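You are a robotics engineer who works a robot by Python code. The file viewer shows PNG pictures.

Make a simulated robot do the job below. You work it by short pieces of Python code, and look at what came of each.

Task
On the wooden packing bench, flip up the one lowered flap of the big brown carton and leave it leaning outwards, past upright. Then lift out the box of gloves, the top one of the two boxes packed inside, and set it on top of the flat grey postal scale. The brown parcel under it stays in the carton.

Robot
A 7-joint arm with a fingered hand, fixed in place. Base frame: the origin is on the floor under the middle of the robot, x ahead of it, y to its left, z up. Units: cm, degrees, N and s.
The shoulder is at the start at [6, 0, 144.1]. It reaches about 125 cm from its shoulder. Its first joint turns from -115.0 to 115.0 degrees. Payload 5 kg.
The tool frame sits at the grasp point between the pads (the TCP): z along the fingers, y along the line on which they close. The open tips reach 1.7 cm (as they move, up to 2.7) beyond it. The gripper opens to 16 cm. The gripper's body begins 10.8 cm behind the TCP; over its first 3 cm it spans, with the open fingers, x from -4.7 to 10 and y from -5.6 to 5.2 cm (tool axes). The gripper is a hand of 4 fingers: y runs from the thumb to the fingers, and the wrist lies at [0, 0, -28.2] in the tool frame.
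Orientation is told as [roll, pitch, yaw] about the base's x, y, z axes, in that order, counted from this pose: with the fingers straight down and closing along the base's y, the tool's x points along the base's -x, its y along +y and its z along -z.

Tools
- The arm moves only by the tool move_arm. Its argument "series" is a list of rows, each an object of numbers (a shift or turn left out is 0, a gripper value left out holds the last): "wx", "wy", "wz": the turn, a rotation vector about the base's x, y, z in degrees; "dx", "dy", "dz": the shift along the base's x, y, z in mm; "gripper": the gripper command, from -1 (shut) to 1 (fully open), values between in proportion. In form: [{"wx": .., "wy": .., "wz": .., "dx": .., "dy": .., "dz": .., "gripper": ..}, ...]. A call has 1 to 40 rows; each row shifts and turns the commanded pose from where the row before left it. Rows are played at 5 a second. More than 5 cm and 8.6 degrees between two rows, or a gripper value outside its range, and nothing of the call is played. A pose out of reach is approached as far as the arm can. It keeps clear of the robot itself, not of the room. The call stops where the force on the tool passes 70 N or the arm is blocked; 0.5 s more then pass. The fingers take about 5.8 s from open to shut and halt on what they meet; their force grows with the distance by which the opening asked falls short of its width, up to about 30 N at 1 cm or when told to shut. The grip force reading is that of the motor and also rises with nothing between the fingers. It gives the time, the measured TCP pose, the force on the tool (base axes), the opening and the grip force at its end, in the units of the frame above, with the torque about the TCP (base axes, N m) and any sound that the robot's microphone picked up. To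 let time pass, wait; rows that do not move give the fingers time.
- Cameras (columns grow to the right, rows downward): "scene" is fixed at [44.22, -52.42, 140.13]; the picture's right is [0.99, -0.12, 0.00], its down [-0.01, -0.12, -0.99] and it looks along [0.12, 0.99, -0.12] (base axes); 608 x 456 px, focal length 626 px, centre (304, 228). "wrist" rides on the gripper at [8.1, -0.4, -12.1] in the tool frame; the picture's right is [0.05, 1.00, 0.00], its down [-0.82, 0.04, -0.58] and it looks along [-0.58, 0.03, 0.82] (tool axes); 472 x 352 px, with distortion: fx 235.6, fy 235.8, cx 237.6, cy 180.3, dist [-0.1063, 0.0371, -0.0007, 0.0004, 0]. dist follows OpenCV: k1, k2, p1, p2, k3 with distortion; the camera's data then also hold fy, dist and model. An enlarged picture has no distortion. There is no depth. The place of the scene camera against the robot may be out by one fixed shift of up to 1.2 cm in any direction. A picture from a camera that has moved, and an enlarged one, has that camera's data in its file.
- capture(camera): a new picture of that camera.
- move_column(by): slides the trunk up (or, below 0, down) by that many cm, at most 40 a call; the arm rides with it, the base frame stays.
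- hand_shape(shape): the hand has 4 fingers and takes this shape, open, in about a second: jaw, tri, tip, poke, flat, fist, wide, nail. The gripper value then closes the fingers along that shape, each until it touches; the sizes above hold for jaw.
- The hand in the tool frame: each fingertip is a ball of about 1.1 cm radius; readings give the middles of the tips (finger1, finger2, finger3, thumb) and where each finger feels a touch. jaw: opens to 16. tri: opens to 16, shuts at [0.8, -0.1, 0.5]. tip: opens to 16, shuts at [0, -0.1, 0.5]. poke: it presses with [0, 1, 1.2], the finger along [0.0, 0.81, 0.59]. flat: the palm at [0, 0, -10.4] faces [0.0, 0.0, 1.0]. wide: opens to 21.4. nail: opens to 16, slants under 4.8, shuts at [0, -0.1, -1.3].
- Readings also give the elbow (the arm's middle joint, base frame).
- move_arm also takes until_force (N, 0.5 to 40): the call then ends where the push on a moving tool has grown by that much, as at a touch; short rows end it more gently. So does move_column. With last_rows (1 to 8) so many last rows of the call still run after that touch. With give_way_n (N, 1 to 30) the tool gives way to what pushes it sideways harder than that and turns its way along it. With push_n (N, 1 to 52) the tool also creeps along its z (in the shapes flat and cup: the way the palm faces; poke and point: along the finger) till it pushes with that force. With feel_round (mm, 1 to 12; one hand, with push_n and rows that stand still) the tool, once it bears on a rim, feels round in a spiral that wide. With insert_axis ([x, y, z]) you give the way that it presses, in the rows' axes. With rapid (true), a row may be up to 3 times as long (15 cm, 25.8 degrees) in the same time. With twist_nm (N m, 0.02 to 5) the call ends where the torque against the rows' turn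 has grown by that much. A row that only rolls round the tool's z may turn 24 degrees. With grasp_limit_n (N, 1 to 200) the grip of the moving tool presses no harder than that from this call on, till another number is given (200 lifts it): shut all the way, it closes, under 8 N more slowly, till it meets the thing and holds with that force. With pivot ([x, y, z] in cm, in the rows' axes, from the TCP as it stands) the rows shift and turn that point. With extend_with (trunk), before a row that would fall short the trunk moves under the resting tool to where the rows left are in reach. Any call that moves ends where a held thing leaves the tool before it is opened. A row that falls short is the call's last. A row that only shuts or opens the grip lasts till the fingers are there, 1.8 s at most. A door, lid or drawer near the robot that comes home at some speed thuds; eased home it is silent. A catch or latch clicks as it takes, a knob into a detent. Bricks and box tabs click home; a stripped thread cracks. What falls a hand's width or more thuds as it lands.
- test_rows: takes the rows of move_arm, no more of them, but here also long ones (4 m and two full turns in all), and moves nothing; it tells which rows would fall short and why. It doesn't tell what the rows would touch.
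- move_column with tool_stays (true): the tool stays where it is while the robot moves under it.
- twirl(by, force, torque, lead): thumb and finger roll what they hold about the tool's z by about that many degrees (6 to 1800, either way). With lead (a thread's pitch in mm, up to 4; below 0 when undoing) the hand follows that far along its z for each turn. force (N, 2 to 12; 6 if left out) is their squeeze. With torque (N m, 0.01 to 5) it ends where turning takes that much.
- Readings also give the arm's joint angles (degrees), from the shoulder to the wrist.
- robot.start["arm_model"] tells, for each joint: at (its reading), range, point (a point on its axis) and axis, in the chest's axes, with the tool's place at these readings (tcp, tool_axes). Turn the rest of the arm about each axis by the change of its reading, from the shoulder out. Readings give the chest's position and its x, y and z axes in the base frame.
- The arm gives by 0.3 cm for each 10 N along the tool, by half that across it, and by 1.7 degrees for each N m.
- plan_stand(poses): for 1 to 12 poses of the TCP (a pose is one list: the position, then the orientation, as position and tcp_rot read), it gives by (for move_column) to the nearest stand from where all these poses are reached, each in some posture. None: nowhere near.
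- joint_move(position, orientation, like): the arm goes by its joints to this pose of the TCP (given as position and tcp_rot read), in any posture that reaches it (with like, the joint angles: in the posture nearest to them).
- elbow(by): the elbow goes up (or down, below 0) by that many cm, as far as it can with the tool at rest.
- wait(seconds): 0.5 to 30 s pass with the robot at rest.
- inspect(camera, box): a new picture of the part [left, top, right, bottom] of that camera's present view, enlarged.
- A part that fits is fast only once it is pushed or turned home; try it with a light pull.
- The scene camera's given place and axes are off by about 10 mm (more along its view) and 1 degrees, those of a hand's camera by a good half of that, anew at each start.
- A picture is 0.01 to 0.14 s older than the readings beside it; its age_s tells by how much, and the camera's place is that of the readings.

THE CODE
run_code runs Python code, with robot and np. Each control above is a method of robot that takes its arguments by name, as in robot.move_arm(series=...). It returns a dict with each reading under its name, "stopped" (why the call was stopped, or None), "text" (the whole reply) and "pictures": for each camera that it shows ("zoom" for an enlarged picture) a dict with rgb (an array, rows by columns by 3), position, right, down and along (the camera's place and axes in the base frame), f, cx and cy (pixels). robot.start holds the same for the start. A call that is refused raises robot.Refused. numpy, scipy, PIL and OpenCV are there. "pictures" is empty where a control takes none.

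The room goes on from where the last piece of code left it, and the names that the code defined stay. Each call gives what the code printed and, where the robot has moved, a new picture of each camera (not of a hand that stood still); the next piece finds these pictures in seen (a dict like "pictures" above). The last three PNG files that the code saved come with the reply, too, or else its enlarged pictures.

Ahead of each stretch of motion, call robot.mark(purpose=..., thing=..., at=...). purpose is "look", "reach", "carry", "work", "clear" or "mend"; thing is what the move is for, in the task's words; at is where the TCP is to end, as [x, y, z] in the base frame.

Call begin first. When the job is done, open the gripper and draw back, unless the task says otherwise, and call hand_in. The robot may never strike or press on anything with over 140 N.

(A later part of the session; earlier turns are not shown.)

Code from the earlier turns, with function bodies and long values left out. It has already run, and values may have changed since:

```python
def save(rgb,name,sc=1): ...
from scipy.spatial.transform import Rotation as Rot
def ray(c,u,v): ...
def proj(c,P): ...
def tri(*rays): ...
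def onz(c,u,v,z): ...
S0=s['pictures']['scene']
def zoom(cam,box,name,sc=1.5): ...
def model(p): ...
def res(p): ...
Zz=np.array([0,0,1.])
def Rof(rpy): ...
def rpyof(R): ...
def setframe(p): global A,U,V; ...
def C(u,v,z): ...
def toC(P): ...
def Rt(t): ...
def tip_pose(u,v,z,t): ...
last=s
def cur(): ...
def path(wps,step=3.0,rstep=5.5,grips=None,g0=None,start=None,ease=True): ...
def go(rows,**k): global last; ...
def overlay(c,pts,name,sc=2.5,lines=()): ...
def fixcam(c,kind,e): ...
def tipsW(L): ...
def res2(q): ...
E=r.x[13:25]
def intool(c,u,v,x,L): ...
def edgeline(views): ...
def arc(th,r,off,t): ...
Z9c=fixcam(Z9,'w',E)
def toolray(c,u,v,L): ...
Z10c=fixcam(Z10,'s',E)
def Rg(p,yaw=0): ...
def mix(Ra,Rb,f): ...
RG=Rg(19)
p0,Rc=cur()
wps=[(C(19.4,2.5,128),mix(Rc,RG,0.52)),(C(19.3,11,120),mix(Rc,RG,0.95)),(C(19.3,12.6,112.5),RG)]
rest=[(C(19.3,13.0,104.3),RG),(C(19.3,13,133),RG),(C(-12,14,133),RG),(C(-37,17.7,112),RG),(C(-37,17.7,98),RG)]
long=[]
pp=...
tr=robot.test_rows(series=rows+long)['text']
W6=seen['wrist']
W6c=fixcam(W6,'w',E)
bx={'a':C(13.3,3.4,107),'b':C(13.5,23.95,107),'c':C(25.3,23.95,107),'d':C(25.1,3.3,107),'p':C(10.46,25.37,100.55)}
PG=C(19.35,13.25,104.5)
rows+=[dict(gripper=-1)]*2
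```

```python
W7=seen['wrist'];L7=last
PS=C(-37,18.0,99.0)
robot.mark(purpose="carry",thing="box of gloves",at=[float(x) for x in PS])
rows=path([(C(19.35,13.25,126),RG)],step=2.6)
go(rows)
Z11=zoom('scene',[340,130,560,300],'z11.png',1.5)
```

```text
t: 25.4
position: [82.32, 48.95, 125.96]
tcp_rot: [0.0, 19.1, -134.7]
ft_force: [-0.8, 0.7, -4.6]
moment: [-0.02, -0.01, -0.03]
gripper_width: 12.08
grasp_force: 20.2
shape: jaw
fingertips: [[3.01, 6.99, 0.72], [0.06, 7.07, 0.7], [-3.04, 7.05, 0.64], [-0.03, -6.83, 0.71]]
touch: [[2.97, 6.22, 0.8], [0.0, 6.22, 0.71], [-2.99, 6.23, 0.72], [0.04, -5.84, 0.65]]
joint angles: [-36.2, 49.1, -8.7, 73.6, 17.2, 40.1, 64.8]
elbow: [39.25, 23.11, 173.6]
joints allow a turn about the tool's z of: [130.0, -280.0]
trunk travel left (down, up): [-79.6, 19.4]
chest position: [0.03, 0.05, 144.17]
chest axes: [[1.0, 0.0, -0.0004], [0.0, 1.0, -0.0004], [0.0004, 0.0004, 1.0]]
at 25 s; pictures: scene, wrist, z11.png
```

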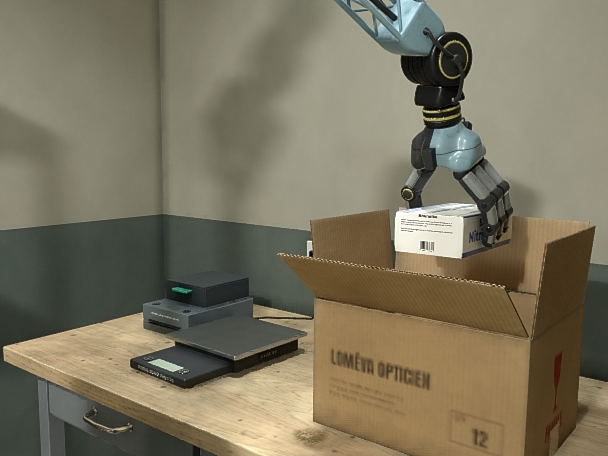

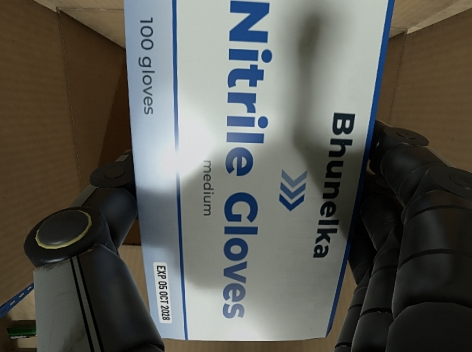

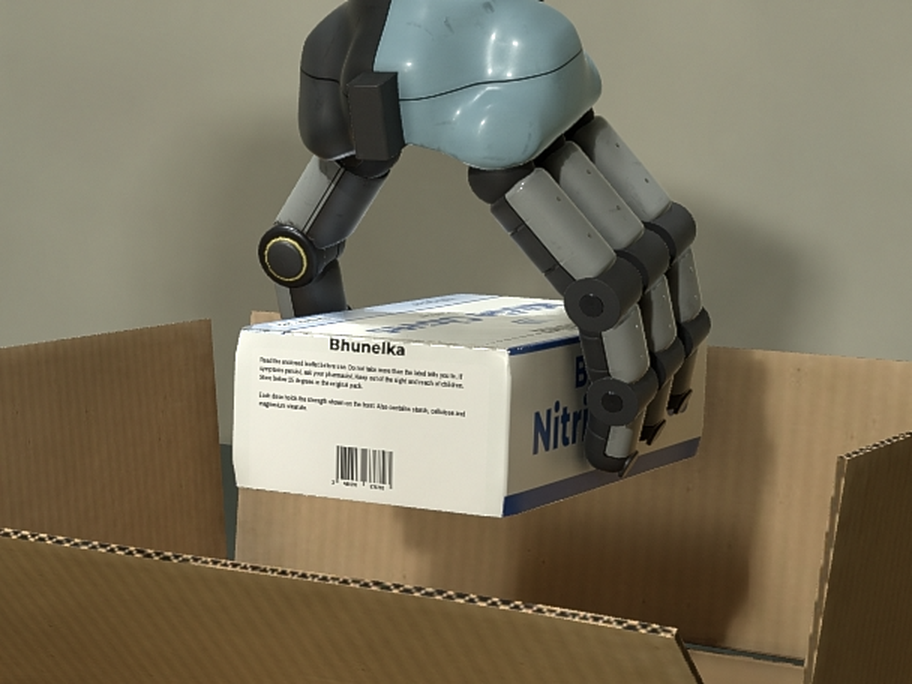

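```python
wps=[(C(17.5,13.3,131.5),RG),(C(10,13.5,134.3),RG),(C(-10,14.5,134.3),RG),(C(-24,16.3,127),Rg(19,-1)),(C(-34.5,17.7,113),Rg(19,-2)),(C(-36.8,18,104),Rg(19,-2))]
rows=path(wps,step=3.6);print(len(rows))
tr=robot.test_rows(series=rows)['text'];print(tr)
if tr.startswith('every'):
    go(rows)
    Z12=zoom('scene',[140,250,320,385],'z12.png',2)
```

```text
24
every row is in reach
fingertips at the last pose, as now bent (base frame): [[52.7, 88.8, 104.3], [50.7, 86.8, 103.4], [48.6, 84.9, 102.4], [41.2, 96.9, 103.4]]
t: 30.6
position: [45.77, 91.92, 103.99]
tcp_rot: [0.3, 19.2, -136.4]
ft_force: [-0.1, 0.4, -4.2]
moment: [0.02, 0.01, -0.02]
gripper_width: 12.07
grasp_force: 20.2
shape: jaw
fingertips: [[3.01, 6.99, 0.72], [0.06, 7.07, 0.7], [-3.04, 7.05, 0.64], [-0.03, -6.83, 0.71]]
touch: [[3.02, 6.17, 0.68], [0.05, 6.27, 0.75], [-3.03, 6.22, 0.7], [0.0, -5.77, 0.6]]
joint angles: [-75.1, 78.9, -17.8, 42.5, 11.1, 42.7, 113.6]
elbow: [19.98, 47.82, 149.76]
joints allow a turn about the tool's z of: [70.0, -310.0]
trunk travel left (down, up): [-79.6, 19.4]
chest position: [-0.01, 0.21, 144.26]
chest axes: [[1.0, 0.0, -0.0002], [0.0, 1.0, -0.0007], [0.0002, 0.0007, 1.0]]
at 31 s; pictures: scene, wrist, z12.png
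```

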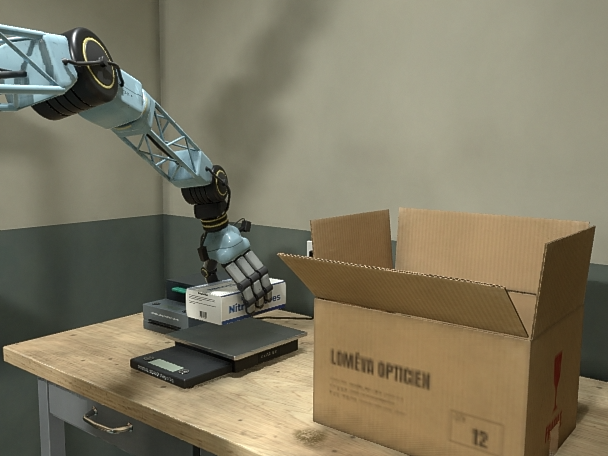

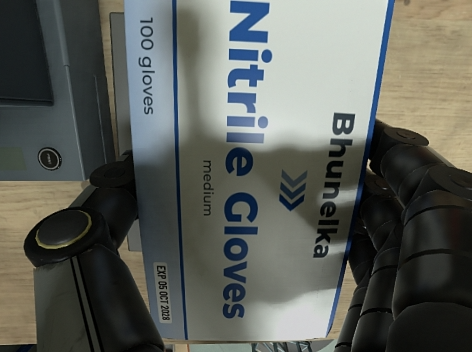

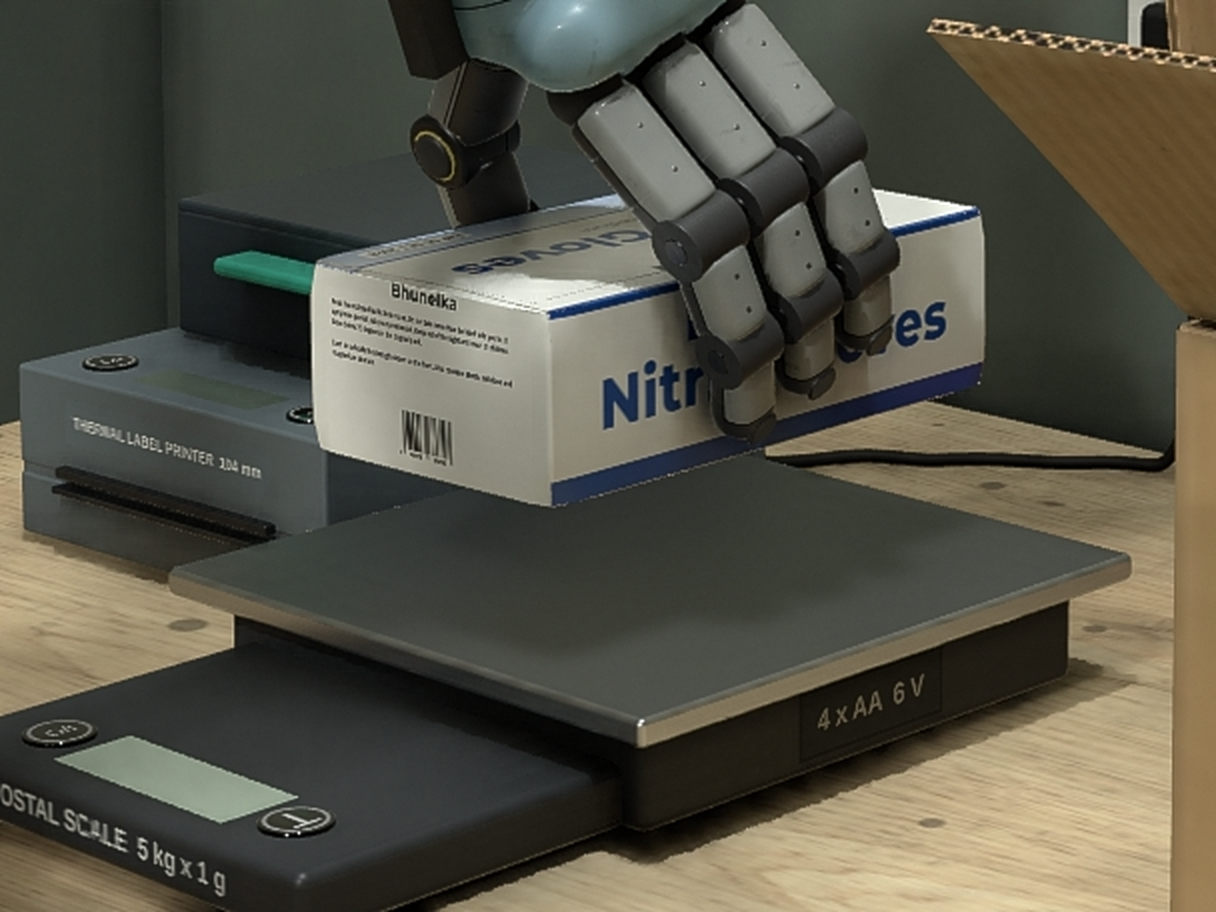

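```python
W8=seen['wrist'];L8=last;W8c=fixcam(W8,'w',E);Z12c=fixcam(Z12,'s',E)
pl={k:onz(Z10c,u/2,v/2,95) for k,(u,v) in zip('abcd',[(-2,370),(566,552),(1158,351),(592,206)])}
overlay(W8c,pl,'w8.png',lines=[('a','b'),('b','c'),('c','d'),('d','a')])
p,e=tri(ray(W8c,109,13),ray(Z10c,592/2,206/2));print(toC(p),e)
p,e=tri(ray(W8c,128,250),ray(Z10c,-1,185));print(toC(p),e)
p7,R7=np.array(L7['position']),Rof(L7['tcp_rot']);p8,R8=cur()
bb={k+str(z):p8+R8@R7.T@(C(u,v,z)-p7) for k,(u,v) in zip('abcd',[(13.4,3.15),(13.55,23.8),(25.3,23.8),(25.15,3.15)]) for z in (100.6,107.1)}
overlay(Z12c,bb,'z12o.png',2)
print({k:toC(v) for k,v in bb.items()})
```

```text
[-47.22  29.86  95.39] [0.22, 0.22]
[-48.66   6.8   94.98] [0.39, 0.39]
{'a100.6': array([-42.94,   8.12,  99.92]), 'a107.1': array([-42.99,   8.1 , 106.42]), 'b100.6': array([-42.1 ,  28.76,  99.99]), 'b107.1': array([-42.14,  28.74, 106.49]), 'c100.6': array([-30.35,  28.36, 100.07]), 'c107.1': array([-30.4 ,  28.34, 106.57]), 'd100.6': array([-31.2 ,   7.73,  99.99]), 'd107.1': array([-31.24,   7.71, 106.49])}
at 31 s; pictures: w8.png, z12o.png
```

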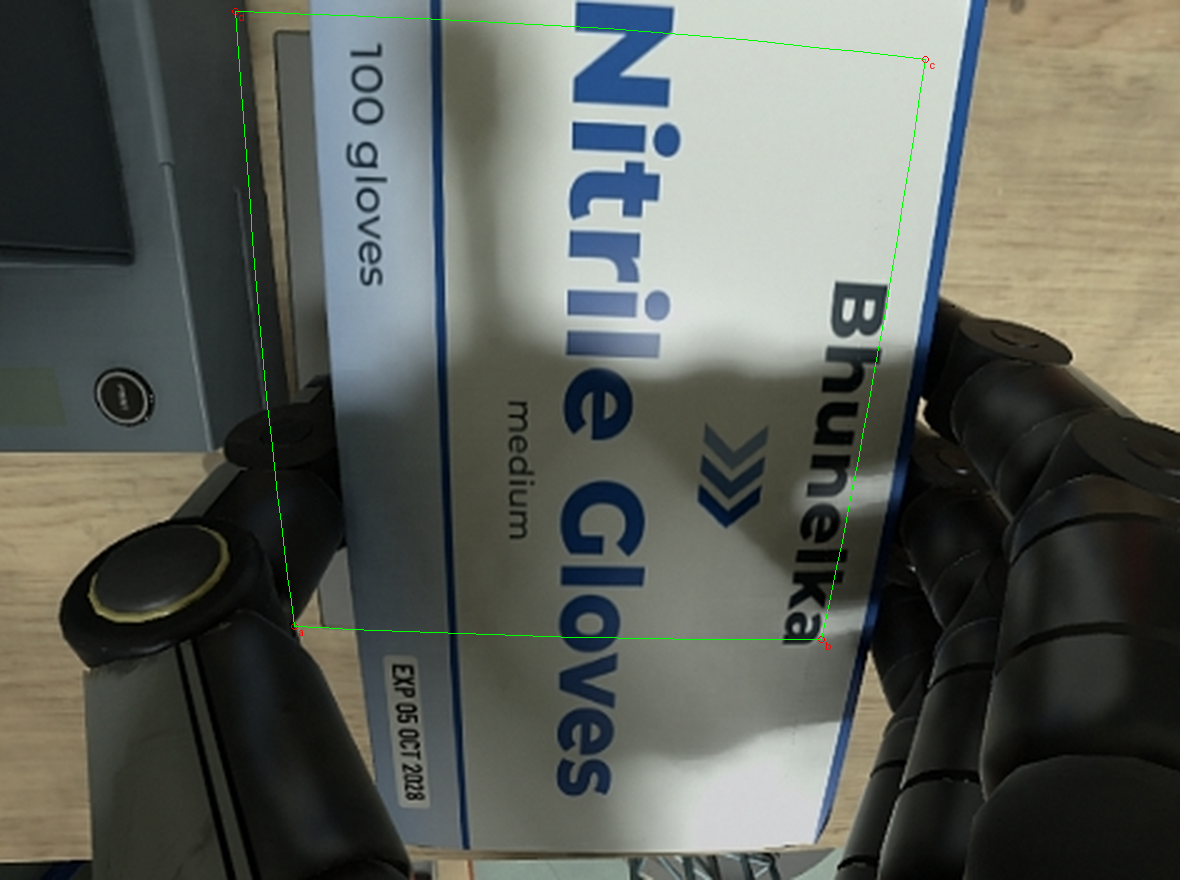

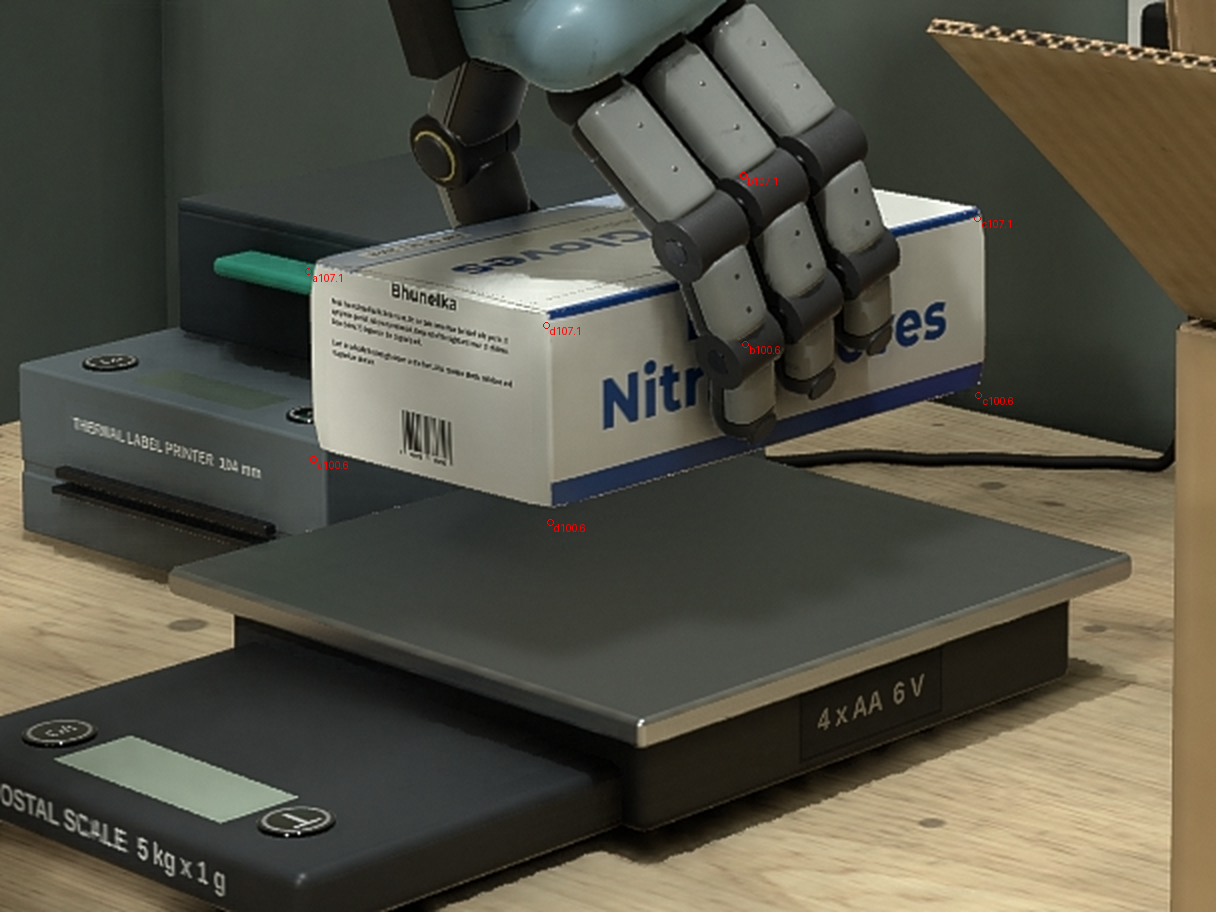

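```python
sh=(0.6*U-0.4*V)*10/4
rows=[dict(dx=float(sh[0]),dy=float(sh[1]),dz=-9.5) for _ in range(4)]+[dict(dz=-2.2)]*12
tr=robot.test_rows(series=rows)['text'];print(tr)
if tr.startswith('every'):
    go(rows,until_force=3.5)
    Z13=zoom('scene',[140,250,320,385],'z13.png',2)
```

```text
every row is in reach
fingertips at the last pose, as now bent (base frame): [[52.9, 88.1, 97.9], [50.9, 86.1, 96.9], [48.8, 84.2, 95.9], [41.4, 96.2, 97.0]]
t: 34.5
position: [45.88, 91.06, 98.7]
tcp_rot: [0.0, 18.9, -137.2]
ft_force: [-0.1, -0.1, -2.9]
moment: [-0.05, 0.14, 0.02]
gripper_width: 11.97
grasp_force: 19.4
shape: jaw
fingertips: [[2.98, 7.1, 0.58], [0.06, 7.07, 0.7], [-3.04, 7.05, 0.64], [-0.02, -6.85, 0.48]]
touch: [[3.05, 6.11, 0.53], [-0.01, 6.23, 0.72], [-3.01, 6.25, 0.79], [-0.01, -5.71, 0.52]]
joint angles: [-74.7, 82.8, -17.6, 41.0, 11.5, 40.5, 114.3]
elbow: [20.5, 48.07, 146.12]
joints allow a turn about the tool's z of: [70.0, -310.0]
trunk travel left (down, up): [-79.6, 19.4]
chest position: [-0.02, 0.19, 144.25]
chest axes: [[1.0, 0.0, -0.0002], [0.0, 1.0, -0.0007], [0.0002, 0.0007, 1.0]]
stopped in row 13: the force on the tool changed by as much as was asked; the commanded pose now lies on the row's line, as far along as the tool got
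at 34 s; pictures: scene, wrist, z13.png
```

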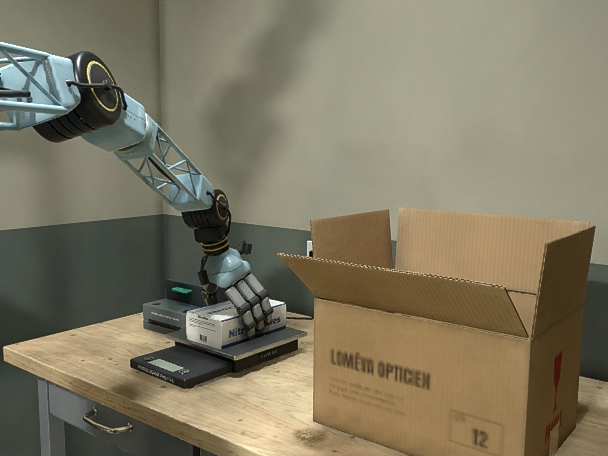

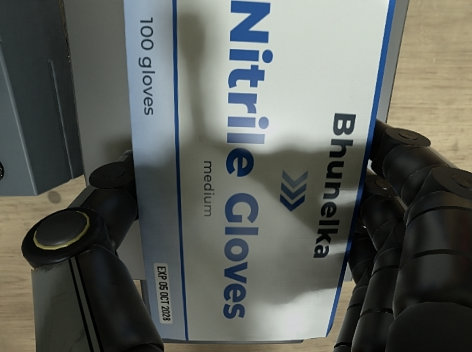

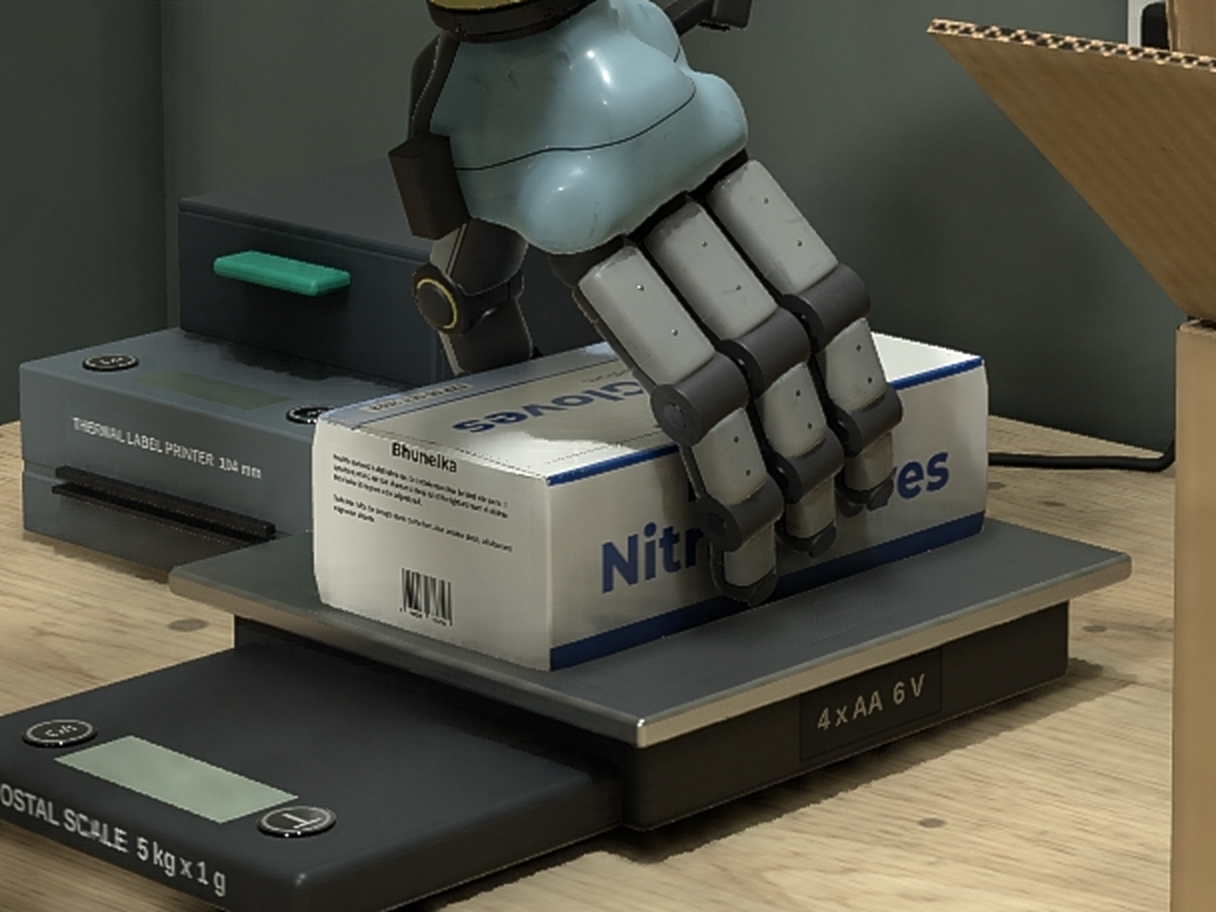

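```python
p0,Rc=cur();c0=toC(p0)
wps=[(C(c0[0],c0[1]-1.5,c0[2]+8),Rc),(C(c0[0]+1,c0[1]-8,c0[2]+22),Rc)]
rows=[dict(dz=-0.8),dict(gripper=1)]+path(wps,step=3.0)
tr=robot.test_rows(series=rows)['text'];print(tr)
if tr.startswith('every'):
    robot.mark(purpose="clear",thing="box of gloves",at=[float(x) for x in wps[-1][0]])
    go(rows)
    Z14=zoom('scene',[120,250,320,400],'z14.png',2)
    S9=robot.capture(camera='scene')['pictures']['scene']
    save(np.concatenate([S0['rgb'],S9['rgb']],0),'cmp.png',1.3)
    save(np.clip(np.abs(S0['rgb'].astype(int)-S9['rgb'].astype(int))*3,0,255),'diff.png',1.5)
```

```text
every row is in reach
fingertips at the last pose, as now bent (base frame): [[48.0, 81.6, 121.1], [46.0, 79.7, 120.0], [43.9, 77.8, 119.0], [36.4, 89.8, 120.1]]
t: 38.6
position: [41.08, 84.83, 120.69]
tcp_rot: [0.3, 19.2, -137.0]
ft_force: [0.8, 0.0, 0.2]
moment: [-0.03, 0.0, -0.01]
gripper_width: 15.95
grasp_force: 0.1
shape: jaw
fingertips: [[3.04, 9.04, 0.59], [0.03, 9.17, 0.68], [-3.04, 8.99, 0.69], [0.02, -9.24, 0.4]]
joint angles: [-80.9, 55.6, -19.3, 70.4, 10.2, 38.8, 112.1]
elbow: [14.41, 43.14, 168.72]
joints allow a turn about the tool's z of: [80.0, -320.0]
trunk travel left (down, up): [-79.6, 19.4]
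chest position: [-0.03, 0.17, 144.25]
chest axes: [[1.0, 0.0, -0.0001], [0.0, 1.0, -0.0005], [0.0001, 0.0005, 1.0]]
at 39 s; pictures: scene, wrist, z14.png, cmp.png, diff.png
```

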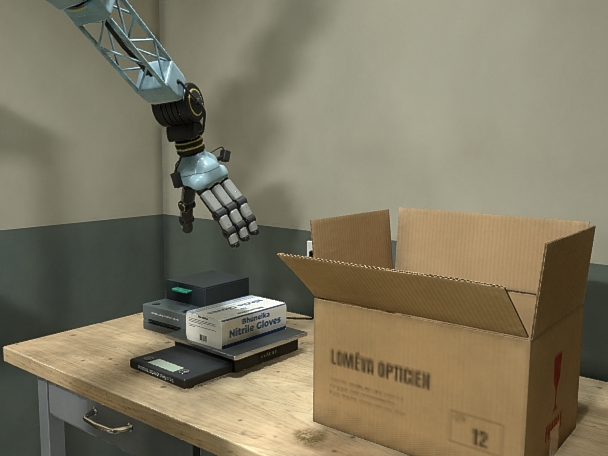

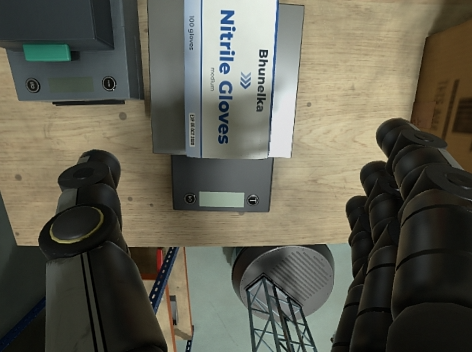

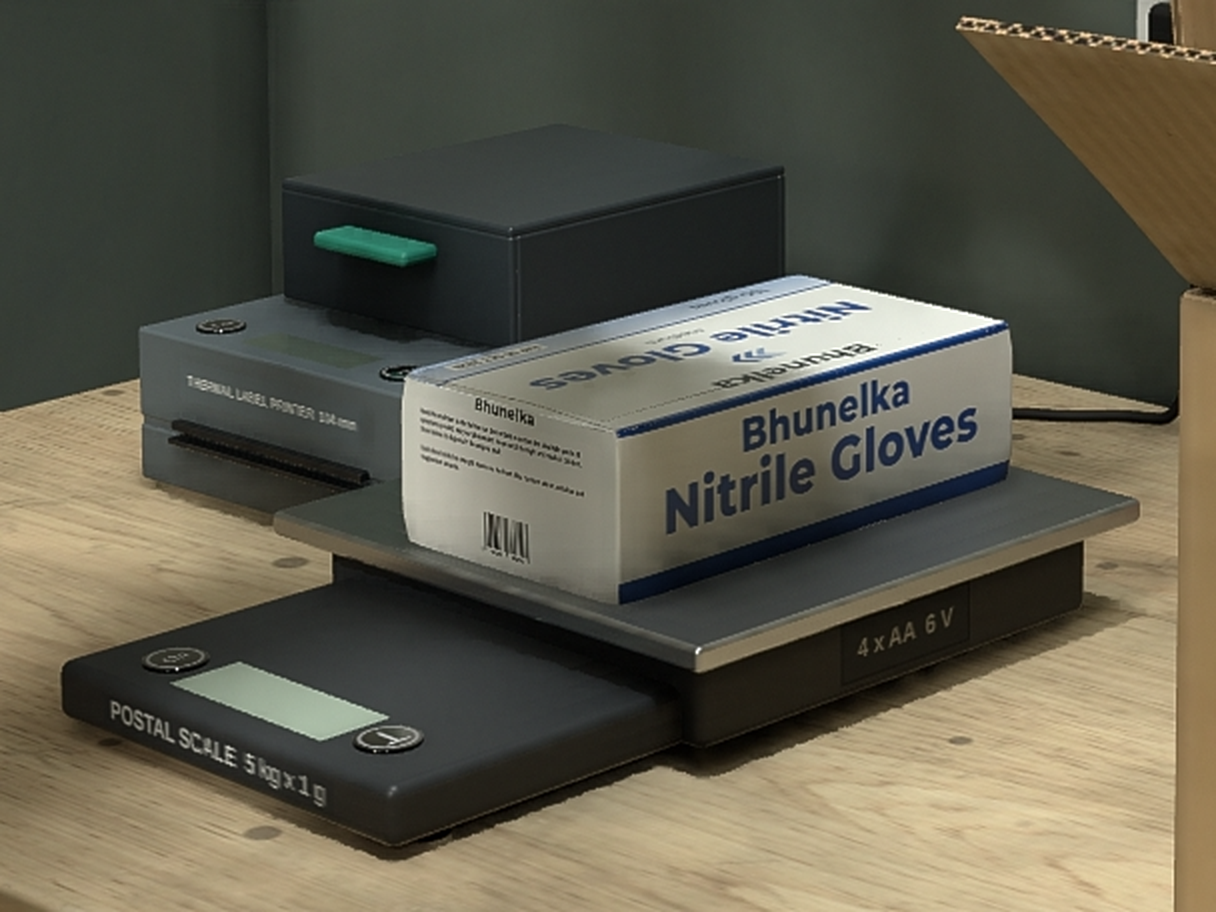

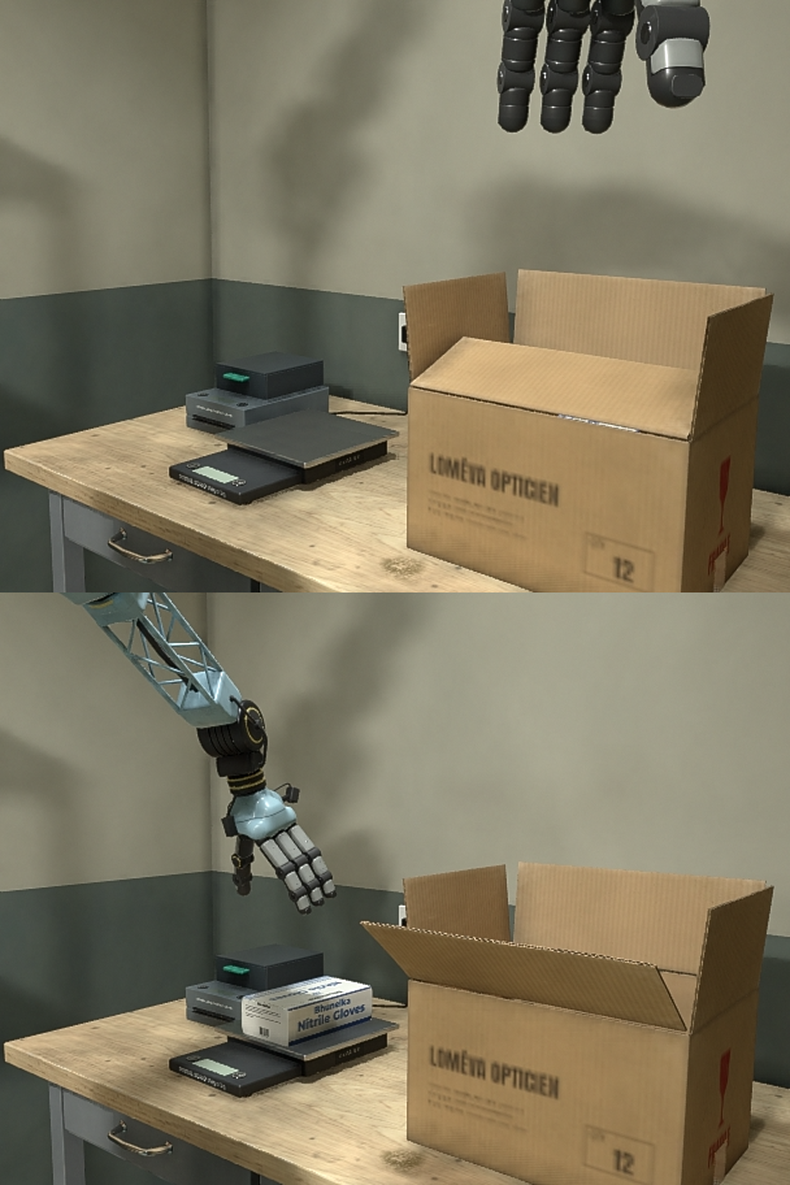

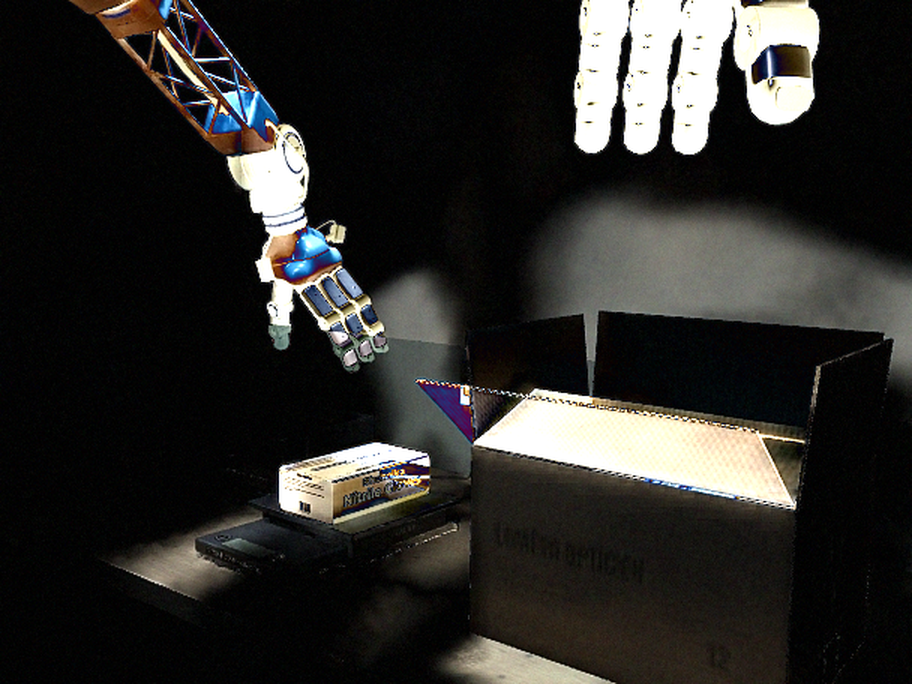

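Request:
hand_in()

```text
Handed in.
```

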